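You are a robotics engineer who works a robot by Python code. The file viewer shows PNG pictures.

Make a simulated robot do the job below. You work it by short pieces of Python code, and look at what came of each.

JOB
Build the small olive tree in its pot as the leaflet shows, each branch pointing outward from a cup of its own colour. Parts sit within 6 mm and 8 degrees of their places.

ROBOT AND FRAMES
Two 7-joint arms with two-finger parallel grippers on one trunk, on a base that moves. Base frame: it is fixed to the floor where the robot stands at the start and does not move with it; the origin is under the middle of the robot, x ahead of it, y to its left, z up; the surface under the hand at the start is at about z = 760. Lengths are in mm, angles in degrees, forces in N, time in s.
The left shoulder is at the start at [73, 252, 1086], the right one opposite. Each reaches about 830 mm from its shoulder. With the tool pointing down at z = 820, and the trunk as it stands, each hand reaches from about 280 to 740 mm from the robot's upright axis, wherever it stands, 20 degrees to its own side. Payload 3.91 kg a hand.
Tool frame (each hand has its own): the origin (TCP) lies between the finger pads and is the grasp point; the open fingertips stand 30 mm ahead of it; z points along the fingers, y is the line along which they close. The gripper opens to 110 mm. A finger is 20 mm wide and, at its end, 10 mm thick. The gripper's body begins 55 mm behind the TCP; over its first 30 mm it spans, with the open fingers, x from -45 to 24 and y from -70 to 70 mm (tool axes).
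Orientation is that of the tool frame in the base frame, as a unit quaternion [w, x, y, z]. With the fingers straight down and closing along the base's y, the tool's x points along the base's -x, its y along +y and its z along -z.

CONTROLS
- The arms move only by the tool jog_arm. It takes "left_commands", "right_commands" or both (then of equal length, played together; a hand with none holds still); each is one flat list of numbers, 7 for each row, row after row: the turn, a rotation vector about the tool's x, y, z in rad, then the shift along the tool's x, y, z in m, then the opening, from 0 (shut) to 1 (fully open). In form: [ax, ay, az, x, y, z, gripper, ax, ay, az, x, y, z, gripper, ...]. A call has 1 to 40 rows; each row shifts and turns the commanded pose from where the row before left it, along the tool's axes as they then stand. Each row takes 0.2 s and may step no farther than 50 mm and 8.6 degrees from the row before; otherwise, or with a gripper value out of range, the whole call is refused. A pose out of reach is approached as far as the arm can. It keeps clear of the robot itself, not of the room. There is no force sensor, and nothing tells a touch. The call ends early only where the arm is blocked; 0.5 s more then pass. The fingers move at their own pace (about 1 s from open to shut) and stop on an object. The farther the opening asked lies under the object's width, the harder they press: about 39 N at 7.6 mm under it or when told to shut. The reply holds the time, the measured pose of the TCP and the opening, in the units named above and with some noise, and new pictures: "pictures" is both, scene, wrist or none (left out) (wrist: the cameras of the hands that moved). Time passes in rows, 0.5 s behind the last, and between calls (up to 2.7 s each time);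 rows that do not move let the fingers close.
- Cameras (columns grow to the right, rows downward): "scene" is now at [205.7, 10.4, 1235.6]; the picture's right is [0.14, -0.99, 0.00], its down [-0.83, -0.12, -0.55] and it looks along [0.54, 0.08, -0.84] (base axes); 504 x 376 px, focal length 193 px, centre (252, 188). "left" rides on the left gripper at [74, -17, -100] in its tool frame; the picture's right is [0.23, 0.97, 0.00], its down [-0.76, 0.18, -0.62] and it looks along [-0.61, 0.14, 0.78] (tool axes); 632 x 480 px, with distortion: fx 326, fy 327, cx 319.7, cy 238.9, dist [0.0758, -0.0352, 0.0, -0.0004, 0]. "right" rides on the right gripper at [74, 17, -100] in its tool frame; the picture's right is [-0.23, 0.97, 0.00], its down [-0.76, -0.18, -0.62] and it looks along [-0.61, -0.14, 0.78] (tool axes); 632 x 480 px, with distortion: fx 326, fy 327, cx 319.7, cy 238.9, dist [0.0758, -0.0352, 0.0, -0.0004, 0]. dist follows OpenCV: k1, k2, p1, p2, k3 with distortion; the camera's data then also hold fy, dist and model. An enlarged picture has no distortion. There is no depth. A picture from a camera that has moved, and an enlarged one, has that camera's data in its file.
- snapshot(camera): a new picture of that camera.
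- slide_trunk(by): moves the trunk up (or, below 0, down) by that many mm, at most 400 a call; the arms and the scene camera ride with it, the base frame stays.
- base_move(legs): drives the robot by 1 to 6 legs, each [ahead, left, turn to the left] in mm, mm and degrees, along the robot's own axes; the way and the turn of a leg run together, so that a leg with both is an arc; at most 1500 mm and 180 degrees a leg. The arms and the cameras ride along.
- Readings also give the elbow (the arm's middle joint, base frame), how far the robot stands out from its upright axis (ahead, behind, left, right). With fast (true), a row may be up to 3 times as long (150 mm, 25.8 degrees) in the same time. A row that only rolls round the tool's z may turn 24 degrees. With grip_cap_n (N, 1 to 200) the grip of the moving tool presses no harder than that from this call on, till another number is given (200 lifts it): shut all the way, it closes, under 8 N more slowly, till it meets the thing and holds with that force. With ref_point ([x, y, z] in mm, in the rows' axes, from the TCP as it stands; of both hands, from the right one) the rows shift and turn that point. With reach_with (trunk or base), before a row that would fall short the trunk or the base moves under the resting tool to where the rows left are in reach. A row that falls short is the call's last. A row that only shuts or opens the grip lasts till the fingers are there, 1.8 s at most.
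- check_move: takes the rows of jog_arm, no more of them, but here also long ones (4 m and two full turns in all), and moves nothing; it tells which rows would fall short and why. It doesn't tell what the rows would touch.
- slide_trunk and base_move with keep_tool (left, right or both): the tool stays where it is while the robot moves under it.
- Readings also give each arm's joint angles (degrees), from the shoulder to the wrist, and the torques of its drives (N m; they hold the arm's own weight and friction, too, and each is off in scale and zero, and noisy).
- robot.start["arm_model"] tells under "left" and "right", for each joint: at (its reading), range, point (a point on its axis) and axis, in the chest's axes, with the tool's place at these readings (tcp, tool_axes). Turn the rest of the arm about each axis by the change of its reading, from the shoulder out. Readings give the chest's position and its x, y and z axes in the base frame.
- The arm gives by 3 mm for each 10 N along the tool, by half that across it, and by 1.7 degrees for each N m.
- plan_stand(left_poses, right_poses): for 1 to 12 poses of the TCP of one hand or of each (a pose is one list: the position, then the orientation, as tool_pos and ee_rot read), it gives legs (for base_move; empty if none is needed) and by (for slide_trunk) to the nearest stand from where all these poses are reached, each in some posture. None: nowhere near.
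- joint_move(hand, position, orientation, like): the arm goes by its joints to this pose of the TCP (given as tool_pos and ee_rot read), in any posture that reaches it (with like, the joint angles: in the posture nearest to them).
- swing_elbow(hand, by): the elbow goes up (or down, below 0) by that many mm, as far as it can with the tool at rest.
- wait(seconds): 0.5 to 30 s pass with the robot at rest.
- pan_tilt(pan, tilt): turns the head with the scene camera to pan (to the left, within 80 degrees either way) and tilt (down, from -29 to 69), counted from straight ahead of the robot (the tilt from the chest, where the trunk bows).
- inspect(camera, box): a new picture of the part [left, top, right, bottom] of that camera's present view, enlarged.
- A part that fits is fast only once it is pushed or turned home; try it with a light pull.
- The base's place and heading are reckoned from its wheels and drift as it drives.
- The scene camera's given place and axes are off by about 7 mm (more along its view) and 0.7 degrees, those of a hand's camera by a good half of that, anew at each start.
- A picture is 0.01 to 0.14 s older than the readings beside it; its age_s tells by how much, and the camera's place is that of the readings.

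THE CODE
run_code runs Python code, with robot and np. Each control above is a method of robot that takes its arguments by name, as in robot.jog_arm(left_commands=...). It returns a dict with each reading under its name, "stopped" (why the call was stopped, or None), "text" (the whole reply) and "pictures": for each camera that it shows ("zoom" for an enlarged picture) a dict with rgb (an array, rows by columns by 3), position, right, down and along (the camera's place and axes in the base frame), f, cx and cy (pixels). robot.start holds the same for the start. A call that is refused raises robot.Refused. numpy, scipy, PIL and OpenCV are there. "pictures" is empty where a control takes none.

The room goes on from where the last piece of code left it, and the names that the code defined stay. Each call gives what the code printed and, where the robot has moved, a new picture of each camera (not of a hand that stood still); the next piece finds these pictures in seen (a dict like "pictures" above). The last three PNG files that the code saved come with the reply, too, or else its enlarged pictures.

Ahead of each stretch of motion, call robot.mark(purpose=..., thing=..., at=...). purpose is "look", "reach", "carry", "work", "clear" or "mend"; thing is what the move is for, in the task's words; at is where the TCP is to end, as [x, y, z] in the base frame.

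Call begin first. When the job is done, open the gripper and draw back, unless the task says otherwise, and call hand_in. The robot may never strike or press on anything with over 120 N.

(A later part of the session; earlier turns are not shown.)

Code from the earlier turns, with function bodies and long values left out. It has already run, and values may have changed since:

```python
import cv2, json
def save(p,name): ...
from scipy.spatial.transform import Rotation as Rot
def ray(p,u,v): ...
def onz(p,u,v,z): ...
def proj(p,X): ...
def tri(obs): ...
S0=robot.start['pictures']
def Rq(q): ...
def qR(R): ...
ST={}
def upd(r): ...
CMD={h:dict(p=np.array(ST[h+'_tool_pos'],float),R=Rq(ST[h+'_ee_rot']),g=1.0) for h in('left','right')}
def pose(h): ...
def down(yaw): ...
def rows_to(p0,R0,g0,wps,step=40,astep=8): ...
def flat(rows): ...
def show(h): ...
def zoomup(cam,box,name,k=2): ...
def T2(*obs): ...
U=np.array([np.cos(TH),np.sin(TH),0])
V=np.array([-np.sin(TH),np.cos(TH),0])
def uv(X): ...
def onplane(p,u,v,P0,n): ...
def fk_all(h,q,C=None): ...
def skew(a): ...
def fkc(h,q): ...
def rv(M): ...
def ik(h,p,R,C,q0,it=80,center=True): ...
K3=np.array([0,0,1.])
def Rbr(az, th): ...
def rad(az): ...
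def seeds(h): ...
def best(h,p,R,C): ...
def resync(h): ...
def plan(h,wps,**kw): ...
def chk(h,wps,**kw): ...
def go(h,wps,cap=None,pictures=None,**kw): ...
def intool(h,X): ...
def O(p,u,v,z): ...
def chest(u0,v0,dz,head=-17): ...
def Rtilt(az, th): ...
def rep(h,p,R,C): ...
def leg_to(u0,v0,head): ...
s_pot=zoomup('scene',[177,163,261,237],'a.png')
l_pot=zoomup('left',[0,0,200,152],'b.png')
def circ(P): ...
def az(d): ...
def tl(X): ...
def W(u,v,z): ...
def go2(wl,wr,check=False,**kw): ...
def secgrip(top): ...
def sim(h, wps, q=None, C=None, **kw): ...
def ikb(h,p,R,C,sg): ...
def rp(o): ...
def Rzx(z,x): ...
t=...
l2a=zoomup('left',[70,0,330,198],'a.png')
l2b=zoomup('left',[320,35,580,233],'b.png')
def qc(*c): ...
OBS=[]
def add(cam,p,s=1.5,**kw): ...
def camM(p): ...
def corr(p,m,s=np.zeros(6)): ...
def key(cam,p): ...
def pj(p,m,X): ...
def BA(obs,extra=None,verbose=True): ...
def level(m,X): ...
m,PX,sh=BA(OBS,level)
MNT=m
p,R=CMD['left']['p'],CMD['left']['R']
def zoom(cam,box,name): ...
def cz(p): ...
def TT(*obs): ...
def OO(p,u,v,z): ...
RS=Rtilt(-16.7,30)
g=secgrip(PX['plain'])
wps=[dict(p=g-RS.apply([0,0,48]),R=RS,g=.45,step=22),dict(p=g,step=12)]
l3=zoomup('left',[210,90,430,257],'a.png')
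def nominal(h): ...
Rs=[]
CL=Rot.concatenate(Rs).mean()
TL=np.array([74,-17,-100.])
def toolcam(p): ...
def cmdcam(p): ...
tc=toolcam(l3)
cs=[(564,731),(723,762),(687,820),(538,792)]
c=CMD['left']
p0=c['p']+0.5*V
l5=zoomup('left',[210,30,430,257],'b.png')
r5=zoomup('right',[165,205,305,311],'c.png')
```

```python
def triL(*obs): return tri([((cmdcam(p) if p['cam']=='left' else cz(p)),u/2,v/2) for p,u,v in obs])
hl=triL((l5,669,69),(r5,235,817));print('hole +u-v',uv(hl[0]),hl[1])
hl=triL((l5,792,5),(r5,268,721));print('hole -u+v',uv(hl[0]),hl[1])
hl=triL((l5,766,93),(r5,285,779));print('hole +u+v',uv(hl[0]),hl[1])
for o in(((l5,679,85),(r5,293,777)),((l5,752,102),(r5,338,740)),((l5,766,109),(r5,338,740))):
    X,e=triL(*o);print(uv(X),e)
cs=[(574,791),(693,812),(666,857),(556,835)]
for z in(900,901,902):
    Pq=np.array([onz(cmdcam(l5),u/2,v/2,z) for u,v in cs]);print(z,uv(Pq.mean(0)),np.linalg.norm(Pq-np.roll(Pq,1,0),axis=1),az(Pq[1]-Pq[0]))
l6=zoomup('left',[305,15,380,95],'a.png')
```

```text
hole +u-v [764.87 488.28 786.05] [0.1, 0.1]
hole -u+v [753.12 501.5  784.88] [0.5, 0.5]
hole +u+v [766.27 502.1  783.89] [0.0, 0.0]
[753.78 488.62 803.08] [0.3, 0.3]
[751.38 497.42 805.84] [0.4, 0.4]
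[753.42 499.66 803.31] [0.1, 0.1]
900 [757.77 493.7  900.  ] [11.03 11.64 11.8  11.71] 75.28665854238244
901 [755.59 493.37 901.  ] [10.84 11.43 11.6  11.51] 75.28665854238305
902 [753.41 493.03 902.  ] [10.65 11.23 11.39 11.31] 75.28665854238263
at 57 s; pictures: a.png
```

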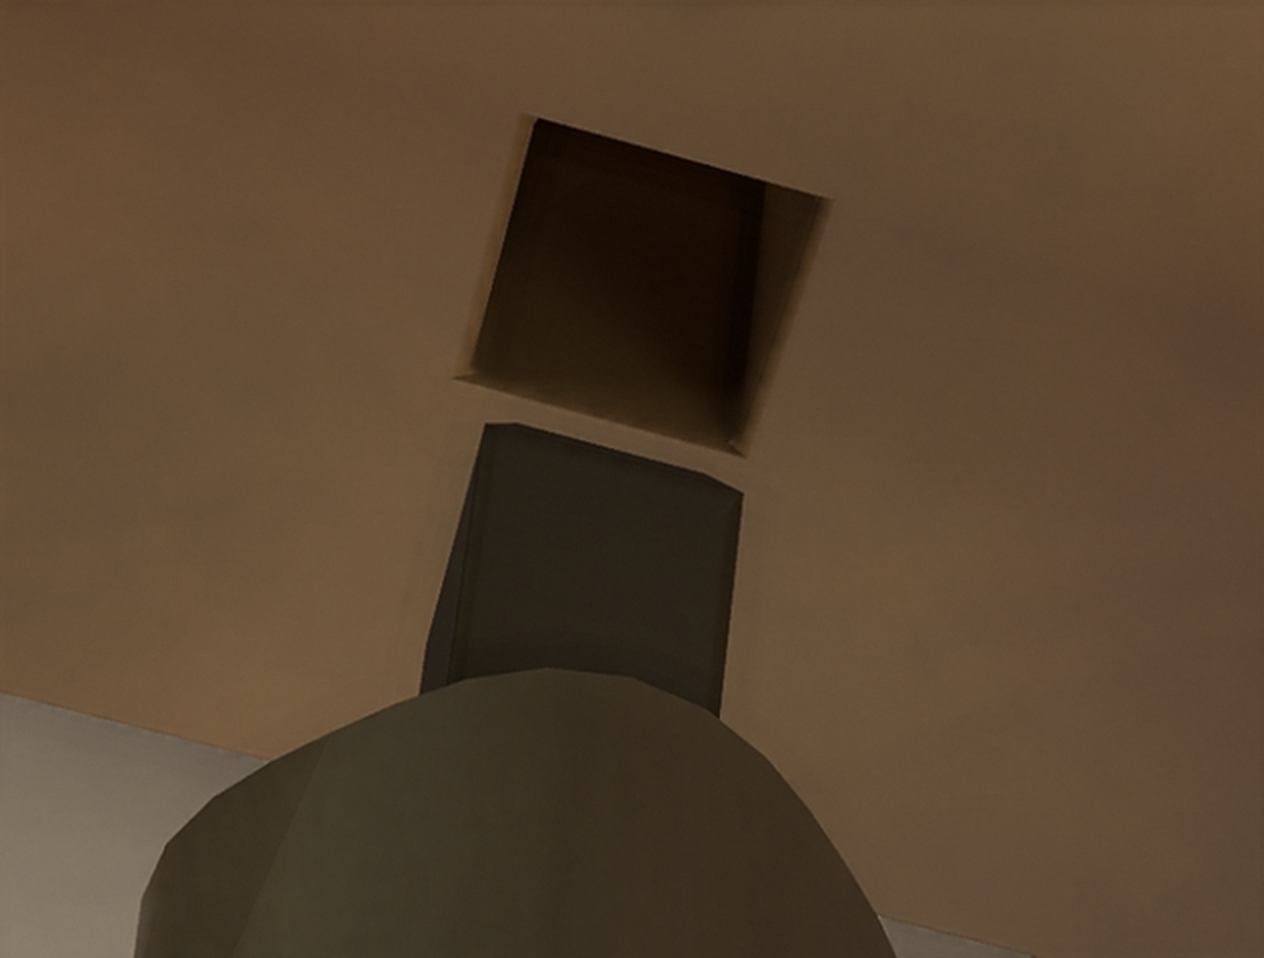

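```python
print(az(OO(l_pot,945,512,855)-OO(l_pot,2,310,855)),az(OO(s_pot,225,276,855)-OO(s_pot,798,358,855)))
c=CMD['left']
offp=PX['plain']-(p0)   # top of the section from the TCP
print(uv(offp))
t=PX['pot']+[0,0,70.5]-offp
RS2=Rtilt(-16.9,30)
hov=t+[0,0,32]
wps=[dict(p=c['p']-20*U+K3*45,step=25),dict(p=c['p']-90*U+K3*95),dict(p=hov+50*U+K3*55,R=RS2),dict(p=hov+8*U+K3*45,step=25),dict(p=hov+K3*25,step=20),dict(p=hov,step=9)]
chk('left',wps);o=sim('left',wps);print(o[-1][0],min(x[2] for x in o),uv(o[-1][3][3]))
r=go('left',wps)
l7=zoomup('left',[290,15,400,125],'a.png');r7=zoomup('right',[140,55,250,140],'b.png');s7=zoomup('scene',[177,150,261,225],'c.png')
```

```text
Traceback (most recent call last):
  File "code56", line 2, in <module>
    print(az(OO(l_pot,945,512,855)-OO(l_pot,2,310,855)),az(OO(s_pot,225,276,855)-OO(s_pot,798,358,855)))
             ~~^^^^^^^^^^^^^^^^^^^
  File "code52", line 11, in OO
    def OO(p,u,v,z): return onz(cz(p),u/2,v/2,z)
                                ~~^^^
  File "code52", line 9, in cz
    def cz(p): return corr(p,MNT[p['cam']])
                                 ~^^^^^^^
KeyError: 'cam'
at 57 s; pictures: none, as the robot has not moved
```

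```python
for o in OBS: o[1]['cam']=o[0]
print(az(OO(l_pot,945,512,855)-OO(l_pot,2,310,855)),az(OO(s_pot,225,276,855)-OO(s_pot,798,358,855)))
c=CMD['left']
offp=PX['plain']-(p0)   # top of the section from the TCP
print(uv(offp))
t=PX['pot']+[0,0,70.5]-offp
RS2=Rtilt(-16.8,30)
hov=t+[0,0,32]
wps=[dict(p=c['p']-20*U+K3*45,step=25),dict(p=c['p']-90*U+K3*95),dict(p=hov+50*U+K3*55,R=RS2),dict(p=hov+8*U+K3*45,step=25),dict(p=hov+K3*25,step=20),dict(p=hov,step=9)]
chk('left',wps);o=sim('left',wps);print(o[-1][0],min(x[2] for x in o),uv(o[-1][3][3]))
if min(x[2] for x in o)>2:
    r=go('left',wps)
    l7=zoomup('left',[290,15,400,125],'a.png');r7=zoomup('right',[140,55,250,140],'b.png');s7=zoomup('scene',[177,150,261,225],'c.png')
```

```text
73.52738858506912 73.46042808424893
[ 11.   -0.5 -10.1]
16 rows: every row is in reach
[ 127.16   39.46  -88.73  136.9  -112.11   94.14  -82.76] 7.100844626084381 [ 399.08  817.52 1122.47]
left pos [606.5 348.7 959.9] err [-1.51  1.79 -1.79] rot err [0.03 0.01 0.26] grip 26.6 J [125.0, 39.6, -88.2, 137.2, -113.6, 94.8, -82.6]
at 61 s; pictures: scene, left, a.png, b.png, c.png
```

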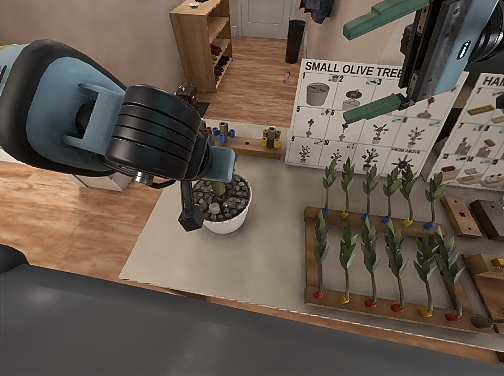

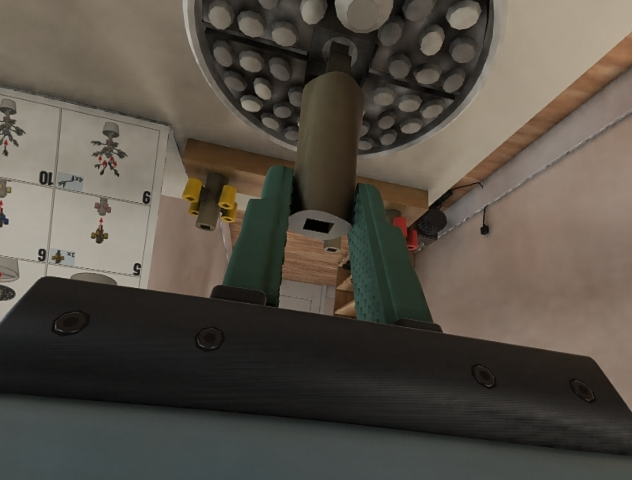

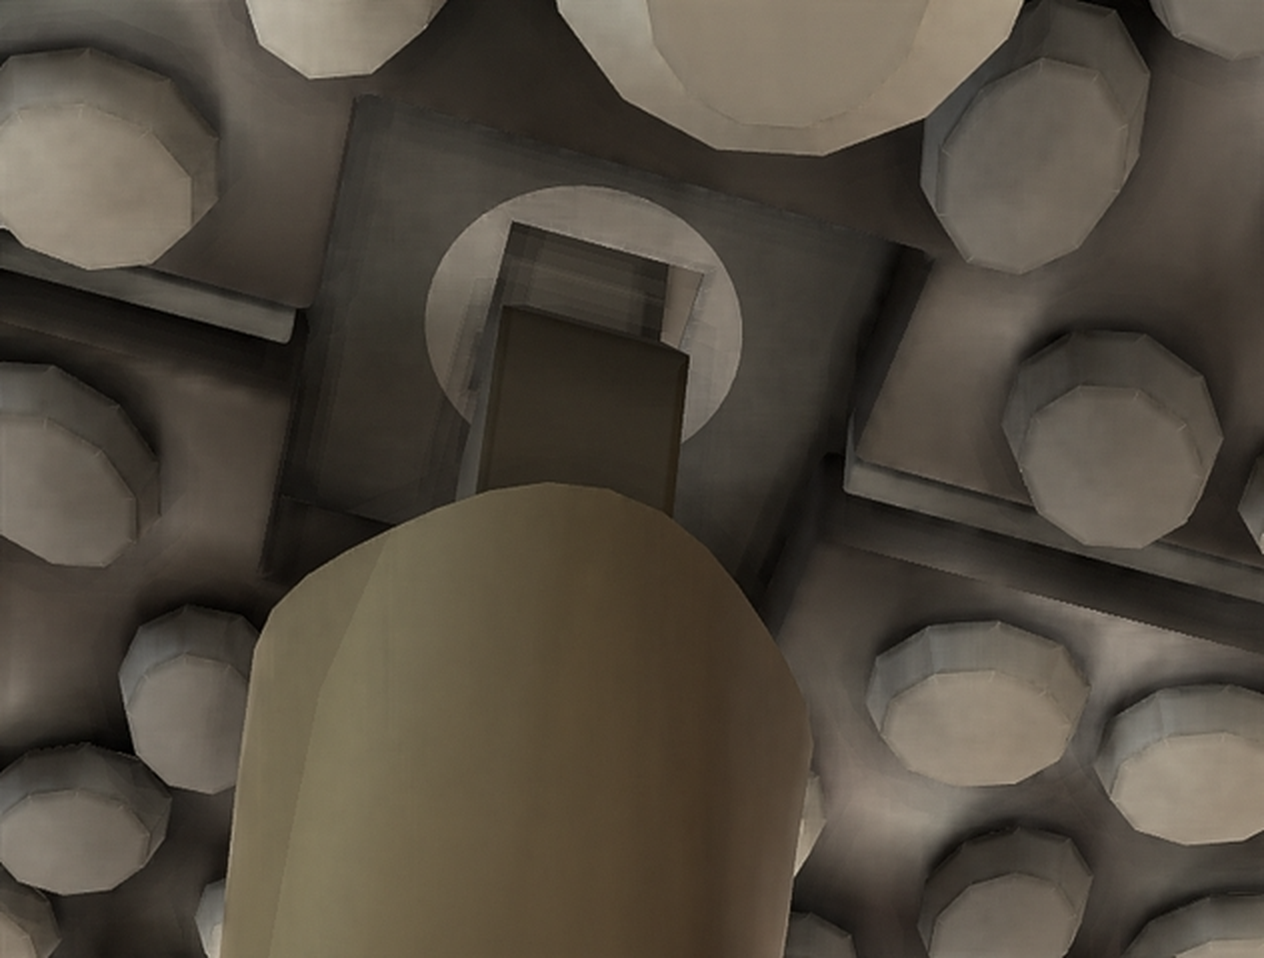

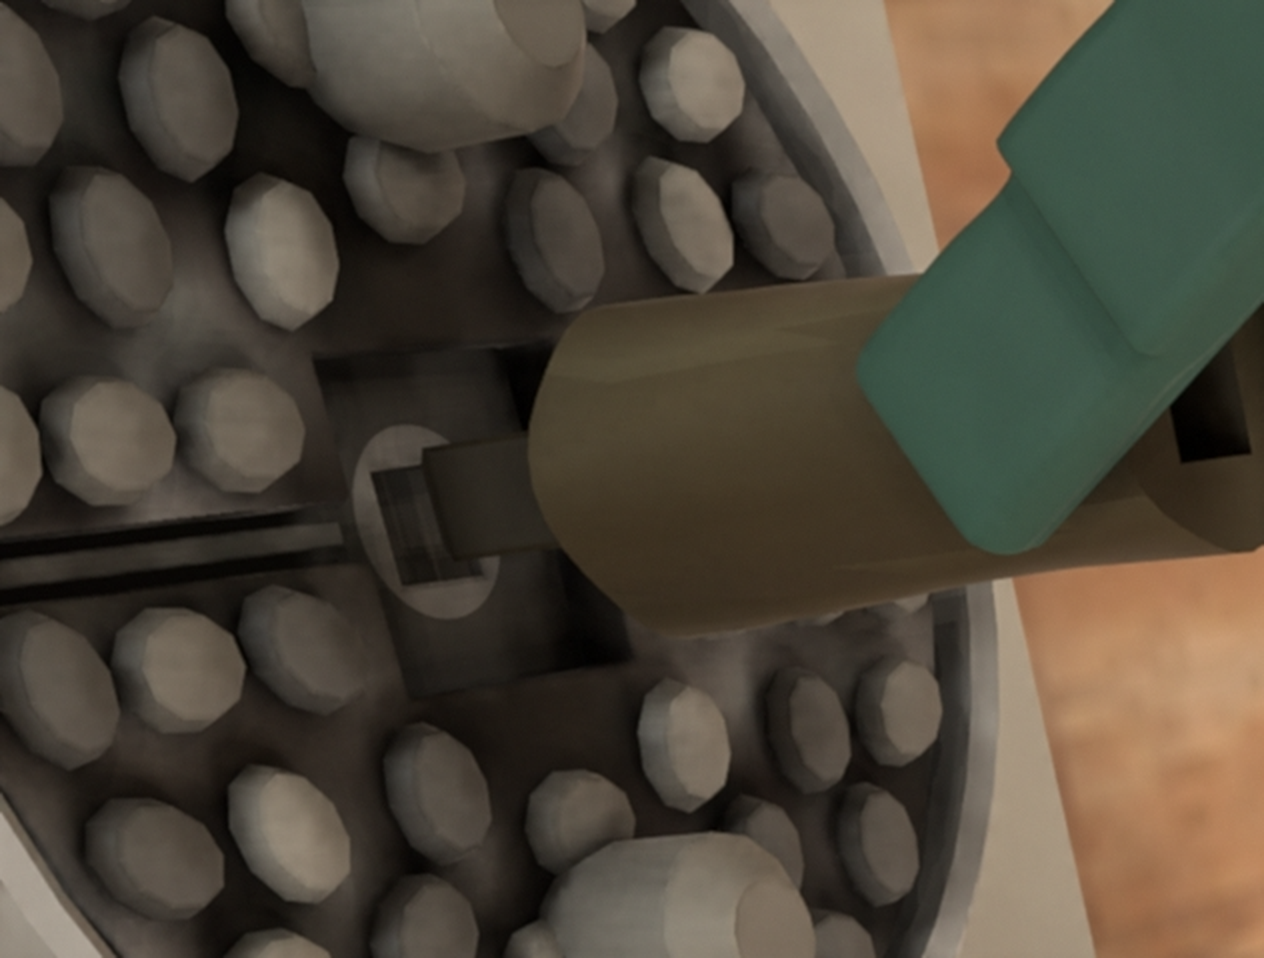

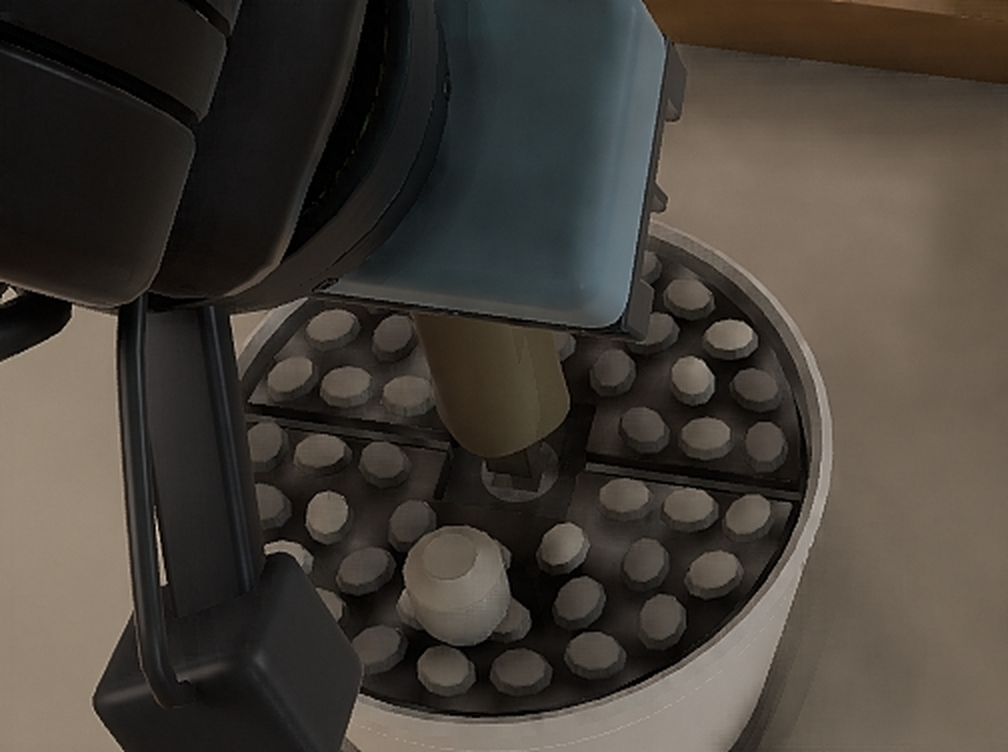

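```python
def L(p): return cmdcam(p) if p['cam']=='left' else cz(p)
def OL(p,u,v,z): return onz(L(p),u/2,v/2,z)
pg,e1=triL((l7,501,306),(r7,423,449));hl,e2=triL((l7,513,221),(r7,371,472));print(uv(pg),e1,uv(hl),e2,uv(pg-hl))
a=(OL(l7,501,306,pg[2])+OL(l7,689,355,pg[2]))/2-(OL(l7,513,221,hl[2])+OL(l7,706,272,hl[2]))/2
b=(OL(r7,423,449,pg[2])+OL(r7,453,560,pg[2]))/2-(OL(r7,371,472,hl[2])+OL(r7,403,586,hl[2]))/2
print('left',uv(a),'right',uv(b),np.linalg.norm(OL(l7,501,306,pg[2])-OL(l7,689,355,pg[2])),np.linalg.norm(OL(l7,513,221,hl[2])-OL(l7,706,272,hl[2])),np.linalg.norm(OL(r7,423,449,pg[2])-OL(r7,453,560,pg[2])),np.linalg.norm(OL(r7,371,472,hl[2])-OL(r7,403,586,hl[2])))
```

```text
[484.85 504.1  857.53] [0.1, 0.1] [486.11 504.31 849.11] [0.0, 0.0] [-1.26 -0.21  8.41]
left [-1.13 -0.42  8.41] right [-1.56 -0.37  8.41] 11.048120435080504 11.635677005896017 10.658001622930955 11.105908632566479
at 61 s; pictures: none, as the robot has not moved
```

```python
def zerr(h='left'): return ST[h+'_tool_pos'][2]-CMD[h]['p'][2]
c=CMD['left'];p1=c['p']+1.35*U+0.4*V
r=go('left',[dict(p=p1-2*K3,n=2),dict(p=p1-14*K3,step=4)]);print(ST['left_joint torques'])
if zerr()<2.5:
    r=go('left',[dict(p=p1-32*K3,step=6),dict(p=p1-37*K3,step=2.5)]);print(ST['left_joint torques'])
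l8=zoomup('left',[230,15,430,257],'a.png');r8=zoomup('right',[140,55,250,140],'b.png')
```

```text
left pos [608.5 348.  947.9] err [-0.92  1.1   0.21] rot err [0.05 0.12 0.26] grip 26.6 J [123.4, 39.7, -89.6, 137.1, -116.1, 94.0, -82.5]
[13.28, -0.03, 5.55, -0.78, -0.6, -0.01, -0.07]
left pos [609.5 348.4 929.9] err [0.08 1.5  5.21] rot err [-0.02 -0.09  0.37] grip 26.6 J [122.2, 39.6, -90.4, 137.3, -118.4, 93.9, -82.1]
[10.07, -1.1, 3.29, -0.94, -0.15, -0.21, 0.01]
at 63 s; pictures: scene, left, a.png, b.png
```

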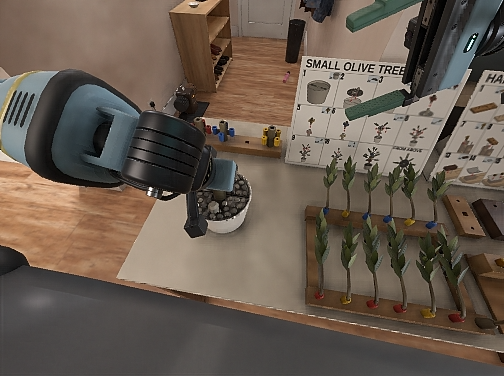

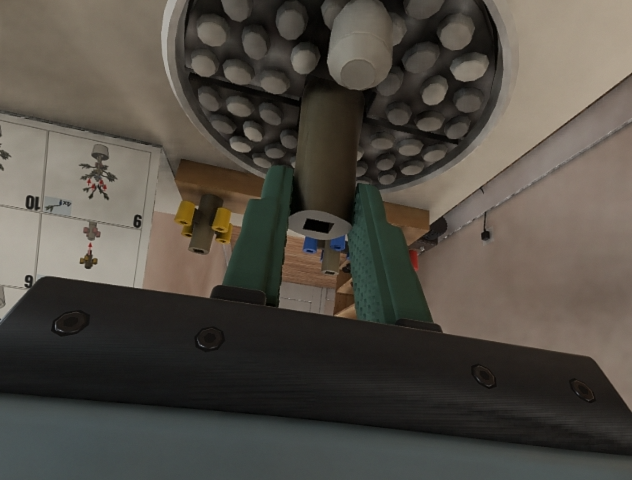

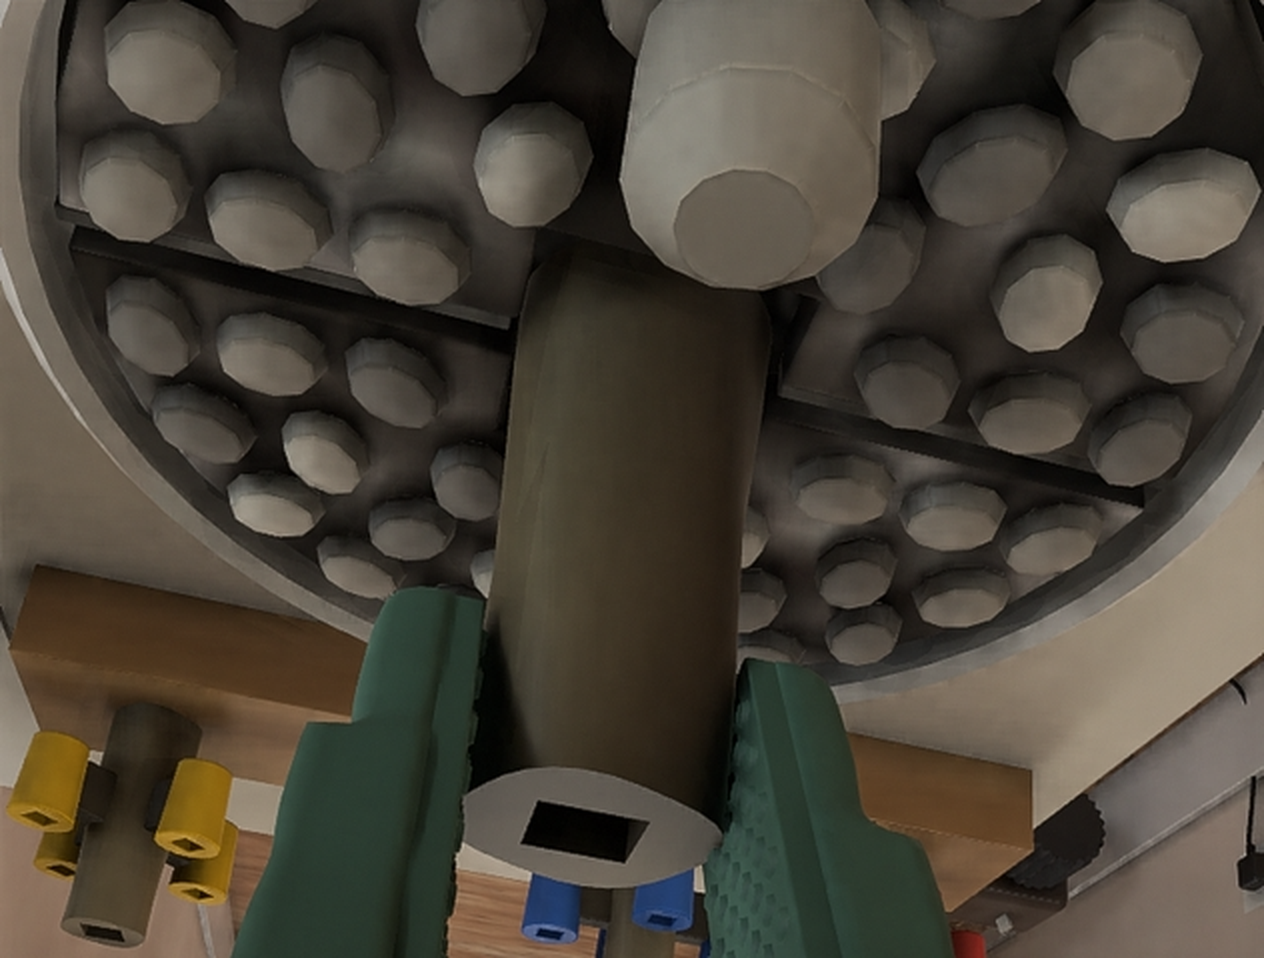

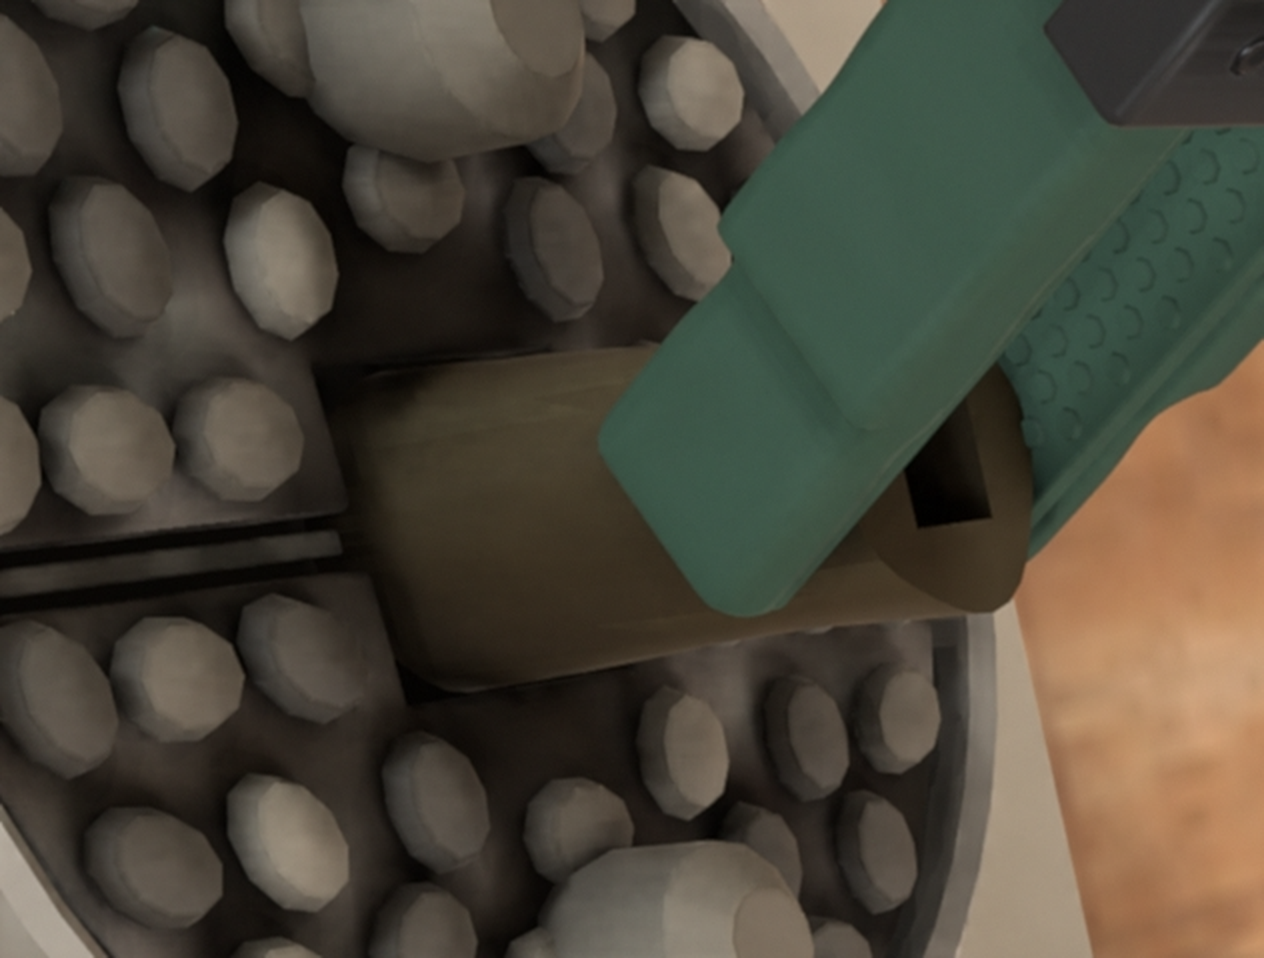

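```python
def TC_(*obs): return tri([(cz(p),u/2,v/2) for p,u,v in obs])
a,e=TC_((l8,521,838),(r8,919,528));b,e2=TC_((l8,626,862),(r8,991,517));print(uv(a),uv(b),e,e2)
k,e=TC_((l8,742,230),(r8,536,27));print(uv(k),e,uv(PX['kn']))
q=[(537,801),(650,821),(626,862),(521,838)]
def lp_(p,u,v):
    o,d=ray(toolcam(p),u/2,v/2);return d
print(np.degrees(lp_(l8,*qc(*q))-lp_(l5,*qc(*cs))))
# depth of the camera over the knob, from the knob top's place
for z_ in(l7,l8): print(uv(cz(z_)['position']),uv(cmdcam(z_)['position']))
```

```text
[497.8  503.78 918.74] [497.81 515.34 918.84] [0.5, 0.5] [0.0, 0.0]
[448.77 510.15 880.5 ] [0.7, 0.7] [446.2  508.25 882.17]
[ 0.06 -0.07  0.05]
[ 365.18  491.2  1007.68] [ 365.94  490.73 1008.47]
[366.53 489.54 976.47] [367.29 491.13 971.47]
at 63 s; pictures: none, as the robot has not moved
```

```python
robot.mark(purpose='work',thing='plain trunk section: light pull',at=list(map(float,p1-29.5*K3)))
r=go('left',[dict(p=p1-29.5*K3,step=4)]);print(ST['left_joint torques'])
l9=zoomup('left',[230,15,430,257],'a.png');r9=zoomup('right',[140,55,250,140],'b.png')
def shift(a,b,box):
    A=cv2.cvtColor(np.asarray(a['rgb']).astype(np.uint8),cv2.COLOR_RGB2GRAY);B=cv2.cvtColor(np.asarray(b['rgb']).astype(np.uint8),cv2.COLOR_RGB2GRAY)
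    x0,y0,x1,y1=[v//2 for v in box];m=cv2.matchTemplate(B,A[y0:y1,x0:x1],cv2.TM_CCOEFF_NORMED);y,x=np.unravel_index(m.argmax(),m.shape)
    def sub(a,b,c): return (a-c)/(2*(a-2*b+c))
    dx=sub(*m[y,x-1:x+2]) if 0<x<m.shape[1]-1 else 0;dy=sub(*m[y-1:y+2,x]) if 0<y<m.shape[0]-1 else 0
    return np.round([2*(x+dx-x0),2*(y+dy-y0),m.max()],2)
print('pebbles',shift(r8,r9,(60,380,320,720)),'section',shift(r8,r9,(880,400,1040,620)),'table edge',shift(r8,r9,(980,700,1240,900)))
print('left: pebbles',shift(l8,l9,(200,100,520,400)),'section',shift(l8,l9,(500,780,700,880)),'rail',shift(l8,l9,(10,560,250,900)))
```

```text
left pos [609.5 347.7 932.7] err [0.08 0.8  0.51] rot err [-0.11  0.03  0.34] grip 26.6 J [122.6, 39.7, -89.9, 137.3, -117.6, 94.1, -82.2]
[13.92, -0.86, 5.76, -0.47, -0.62, 0.13, -0.03]
pebbles [ 1.52 -9.19  0.99] section [26.75 -9.96  0.98] table edge [ 1.99 -2.63  0.99]
left: pebbles [  4.04 -19.79   0.98] section [-0.1  -0.02  1.  ] rail [ 1.06 -5.79  0.98]
at 64 s; pictures: scene, left, a.png, b.png
```

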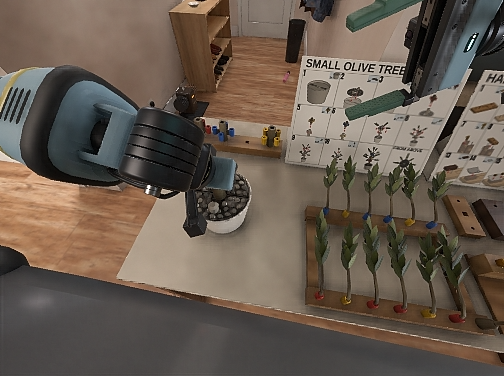

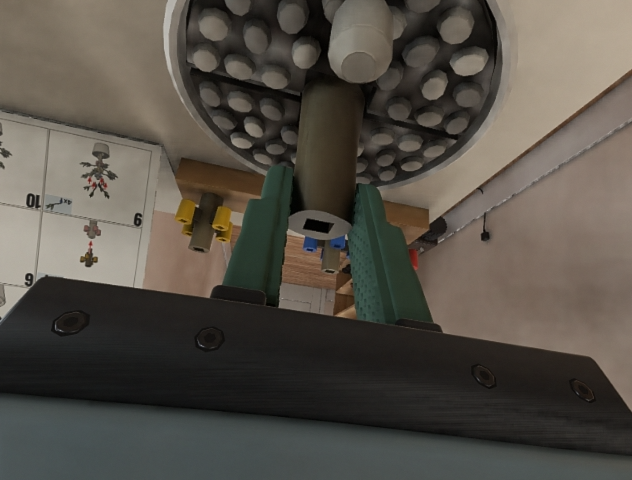

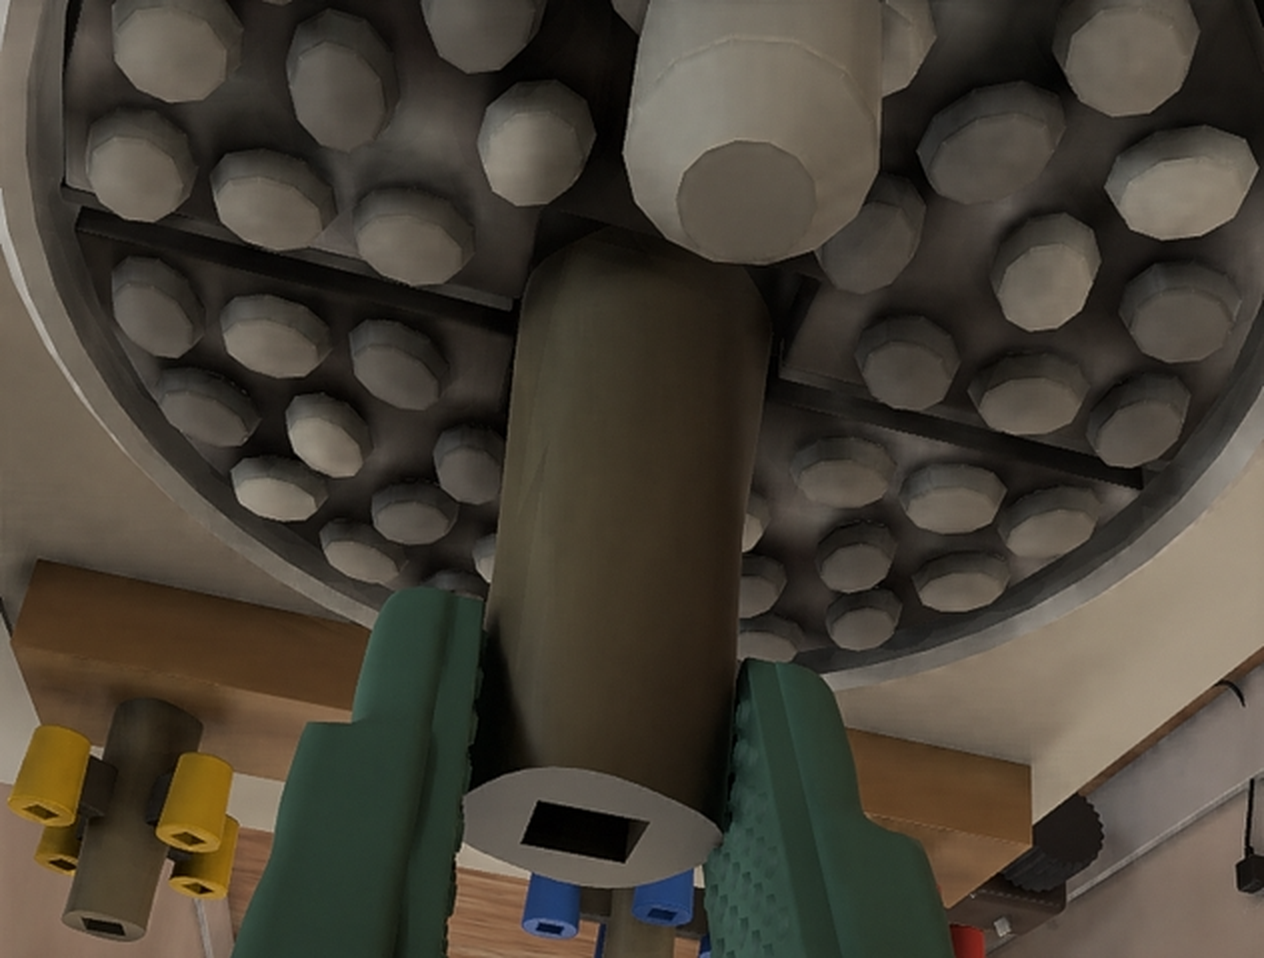

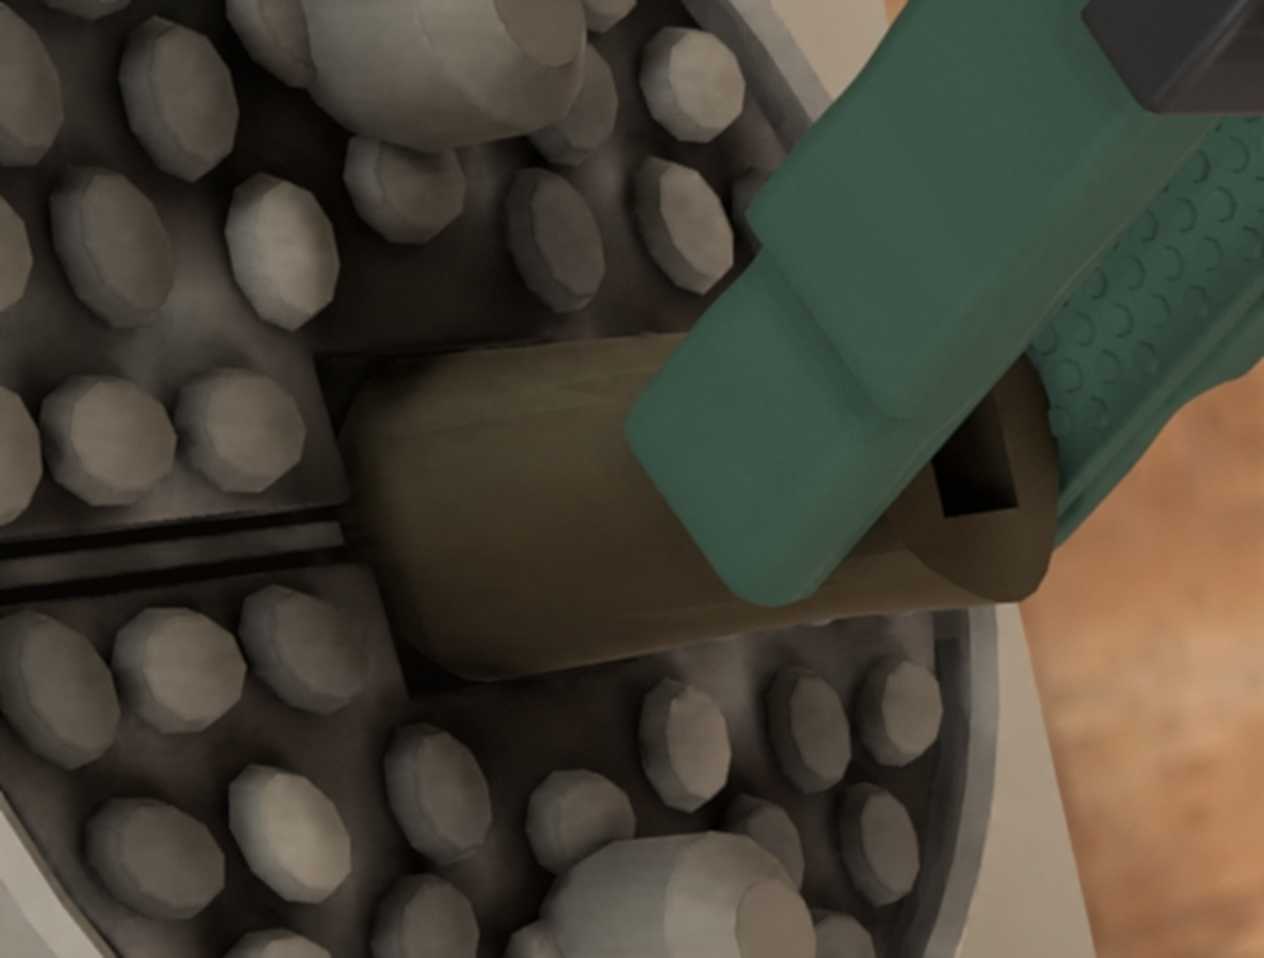

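```python
robot.mark(purpose='work',thing='plain trunk section: push home',at=list(map(float,p1-32.4*K3)))
r=go('left',[dict(p=p1-42.5*K3,step=3.3),dict(n=1)]);print(ST['left_joint torques'])
l10=zoomup('left',[230,15,430,257],'a.png');r10=zoomup('right',[140,55,250,140],'b.png')
print('pebbles',shift(r8,r10,(60,380,320,720)),'section',shift(r8,r10,(880,400,1040,620)),'finger',shift(r8,r10,(590,380,860,620)))
print('left: pebbles',shift(l8,l10,(200,100,520,400)),'section',shift(l8,l10,(500,780,700,880)),'rail',shift(l8,l10,(10,560,250,900)))
```

```text
left pos [608.1 346.5 929.4] err [-1.32 -0.4  10.21] rot err [-0.26 -0.42  0.2 ] grip 26.6 J [121.9, 39.6, -90.4, 137.5, -119.1, 94.1, -82.0]
[5.24, -1.43, -0.96, -0.82, 1.0, -0.54, 0.05]
pebbles [1.5  5.72 0.99] section [0.56 4.91 0.99] finger [0.8  4.85 0.99]
left: pebbles [-0.26 -1.71  0.99] section [-0.47  0.46  0.98] rail [ 1.02 -6.73  0.98]
at 65 s; pictures: scene, left, a.png, b.png
```

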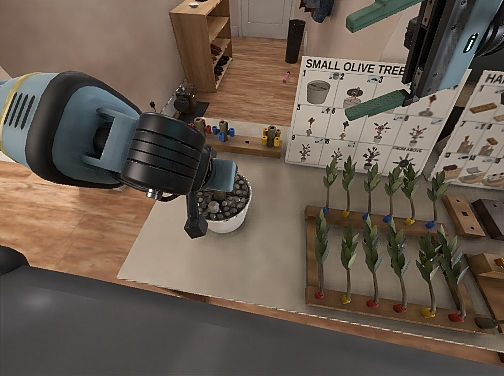

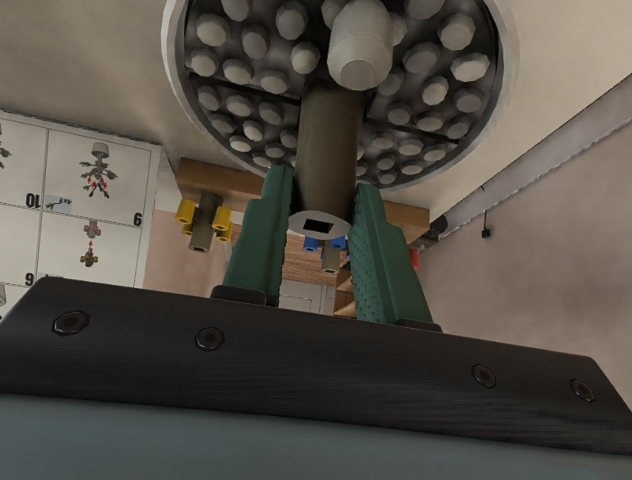

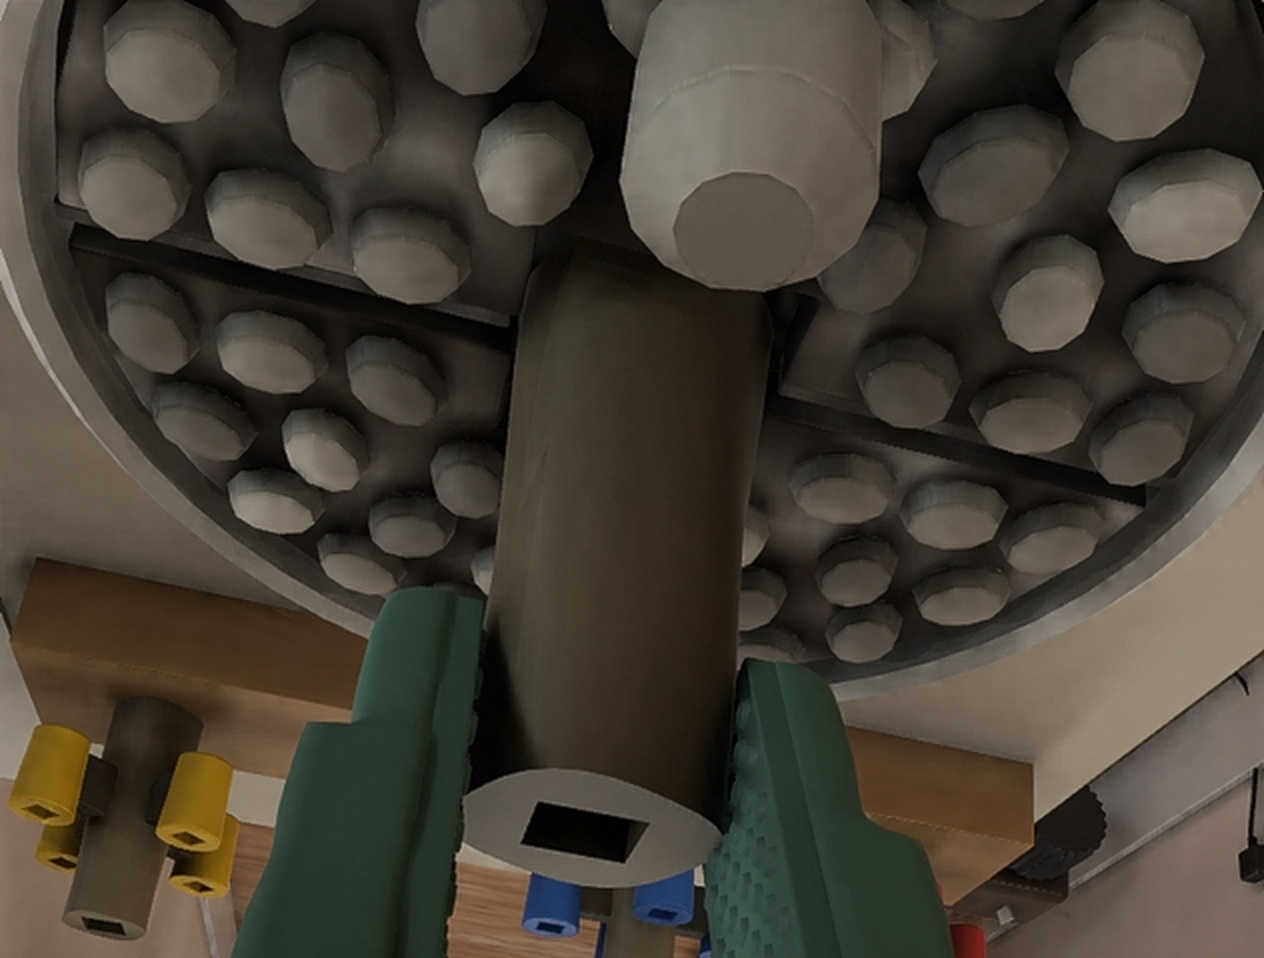

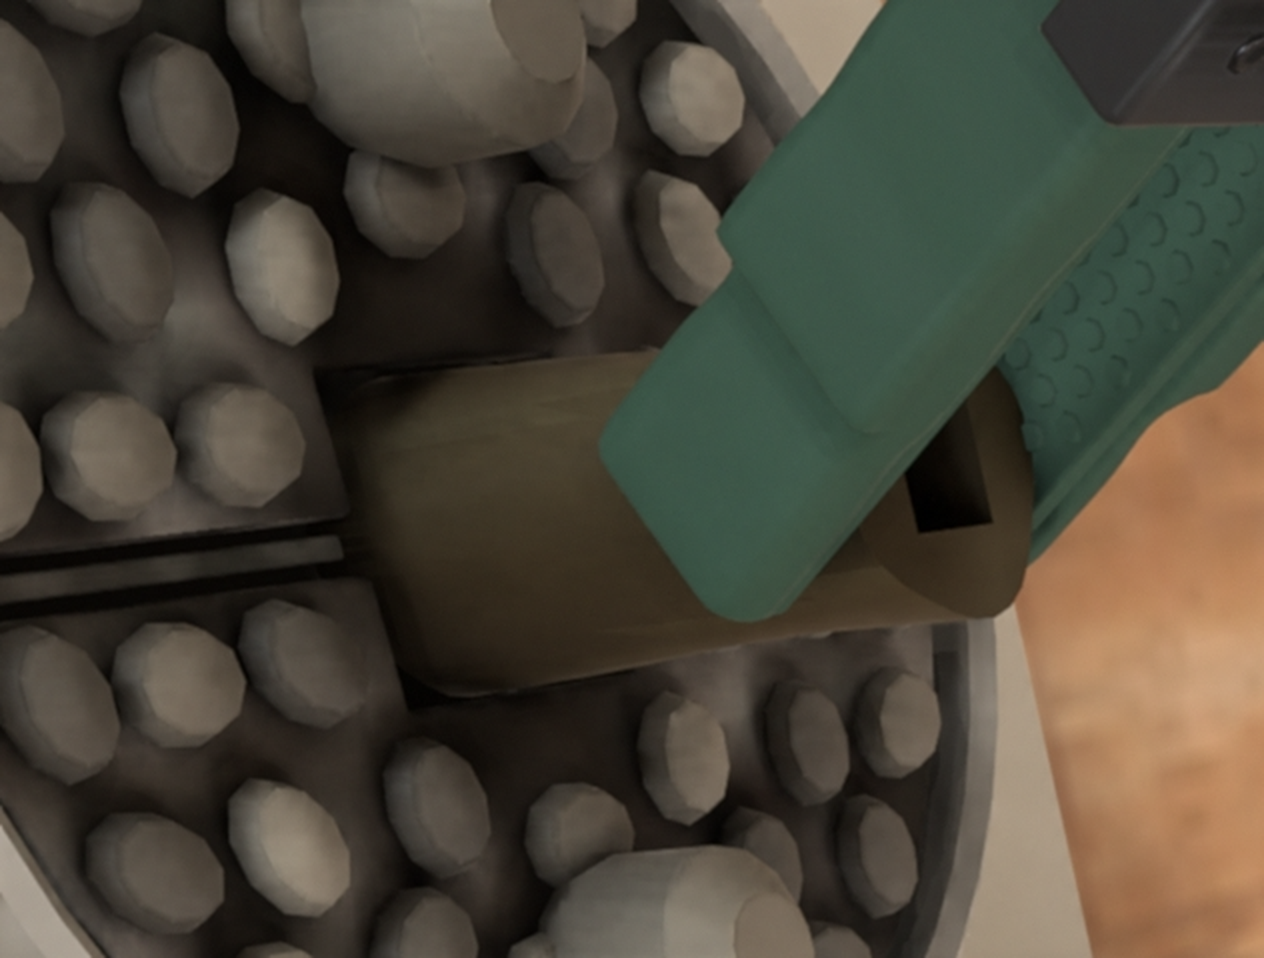

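```python
robot.mark(purpose='work',thing='plain trunk section: light pull',at=list(map(float,p1-30*K3)))
r=go('left',[dict(p=p1-30*K3,step=5)]);print(ST['left_joint torques'])
l11=zoom('left',[230,15,430,257],'x.png');r11=zoom('right',[140,55,250,140],'y.png')
print('pebbles',shift(r8,r11,(60,380,320,720)),'section',shift(r8,r11,(880,400,1040,620)))
print('left: pebbles',shift(l8,l11,(200,100,520,400)),'section',shift(l8,l11,(500,780,700,880)),'rail',shift(l8,l11,(10,560,250,900)))
```

```text
left pos [608.6 348.7 930.8] err [-0.82  1.8  -0.89] rot err [-0.05  0.03  0.12] grip 26.6 J [122.3, 39.7, -89.9, 137.3, -117.9, 94.2, -82.3]
[13.97, -0.83, 5.62, -0.2, -0.52, 0.14, -0.01]
pebbles [  0.7  -10.32   1.  ] section [18.72 -5.05  0.98]
left: pebbles [  1.85 -15.71   0.98] section [-0.55  0.58  0.98] rail [ 0.09 -4.08  0.99]
at 66 s; pictures: scene, x.png, y.png
```

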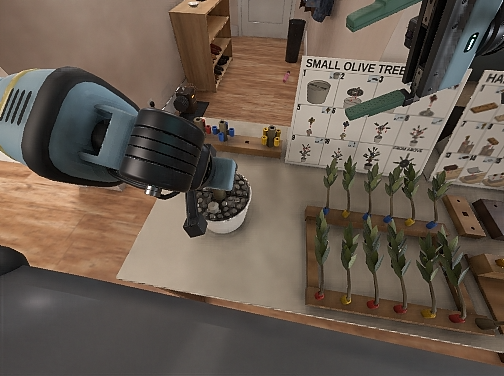

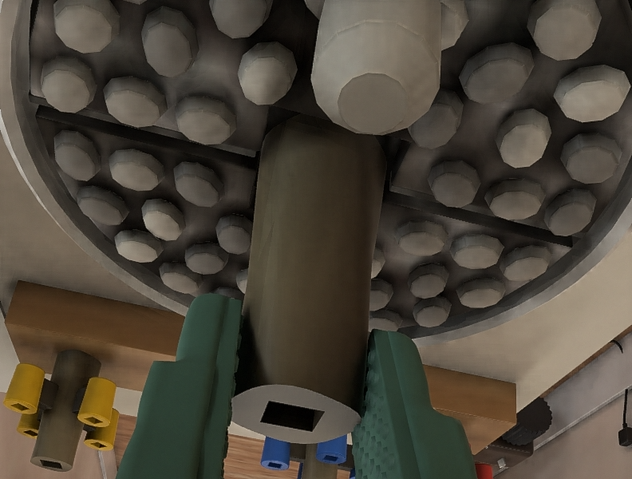

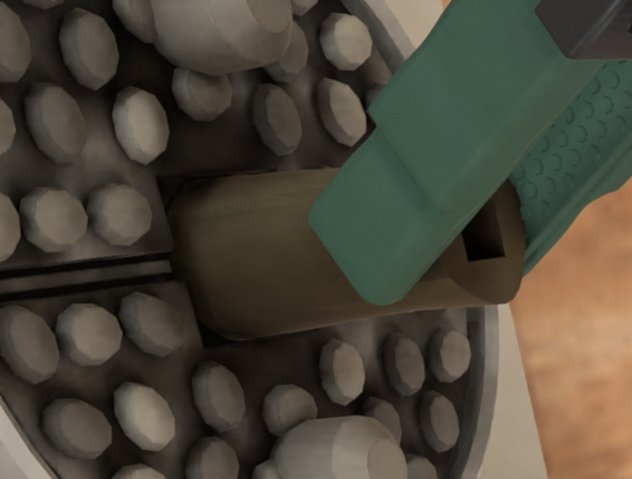

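```python
def segd(P,a,b):
    d=b-a;t=np.clip((P-a)@d/(d@d),0,1);return np.linalg.norm(P-(a+t[:,None]*d),axis=1)
def boxd(Q,lo,hi):
    d=np.maximum(np.maximum(np.array(lo)-Q,Q-np.array(hi)),0);return np.linalg.norm(d,axis=1)
def clear(o,P,w=30):
    # smallest gaps between the arm's parts and the points P
    best={}
    for i,(q,e,m,pts,p,R) in enumerate(o):
        wr_,el=pts[5],pts[3];d=(el-wr_)/np.linalg.norm(el-wr_);Q=R.inv().apply(P-p)
        g=dict(wrist=np.linalg.norm(P-wr_,axis=1).min()-58,fore=min(segd(P,wr_+d*100,wr_+d*150).min()-72,segd(P,wr_,el).min()-50),elbow=np.linalg.norm(P-el,axis=1).min()-78,
          upper=segd(P,el,pts[1]).min()-65,cam=np.linalg.norm(Q-[84,-19,-112],axis=1).min()-34,body=min(boxd(Q,[-25,-72,-110],[25,72,-55]).min(),boxd(Q,[-47,-25,-120],[0,25,-70]).min(),segd(Q,np.array([0,0,-110.]),np.array([0,0,-150.])).min()-46))
        for k,v in g.items():
            if k not in best or v<best[k][0]: best[k]=(int(round(v)),i)
    return best
TREE=PX['pot'].copy()
def treepts(n):
    P=[]
    for k in range(n):
        for z in(0,23,46,70):
            for a in range(0,360,45):
                P.append(TREE+K3*(70.3*k+z)+rad(a-16.6)*(38 if(k and z in(23,46) and (a%90==0)==(k!=2)) else 14))
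    return np.array(P)
def report(h,wps,P):
    o=sim(h,wps);print(len(o),'rows; end',np.round(o[-1][0]),'margin',round(min(x[2] for x in o),1),'ikerr',round(max(x[1] for x in o),1),clear(o,P));return o
RS=Rtilt(-16.5,30)
def to_section(name):
    c=CMD['left'];g=secgrip(PX[name]);hv=g-RS.apply([0,0,45]);z0=c['p'][2]
    mid=W(690,uv(g)[1]*0.8+uv(c['p'])[1]*0.2,z0+30)
    return [dict(p=c['p']+K3*35-8*U,step=18),dict(p=c['p']+K3*58+45*U+0.3*(uv(g)[1]-uv(c['p'])[1])*V,R=RS),dict(p=mid),dict(p=hv+K3*25-6*U),dict(p=hv,step=14)],g
robot.mark(purpose='clear',thing='plain trunk section',at=list(map(float,p1-32.5*K3)))
r=go('left',[dict(p=p1-33.5*K3),dict(g=.44)])
wps,g=to_section('red');report('left',wps,treepts(1));chk('left',wps)
robot.mark(purpose='reach',thing='red trunk section',at=list(map(float,g)))
r=go('left',wps)
l12=zoomup('left',[220,30,450,205],'a.png');s12=zoomup('scene',[177,150,261,225],'b.png');r12=zoomup('right',[150,60,270,151],'c.png')
```

```text
left pos [610.2 346.9 928.4] err [ 0.78 -0.    0.21] rot err [0.09 0.   0.04] grip 48.5 J [121.9, 39.6, -90.2, 137.3, -118.6, 93.9, -82.5]
13 rows; end [ 118.   45.  -88.   87. -114.   68. -132.] margin 6.0 ikerr 0.0 {'wrist': (155, 0), 'fore': (158, 0), 'elbow': (282, 0), 'upper': (279, 0), 'cam': (84, 6), 'body': (78, 0)}
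13 rows: every row is in reach
left pos [878.8 412.7 908.3] err [-2.08 -0.37  0.12] rot err [ 0.03  0.01 -0.04] grip 48.5 J [118.2, 44.9, -88.5, 88.1, -113.8, 68.8, -131.4]
at 70 s; pictures: scene, left, a.png, b.png, c.png
```

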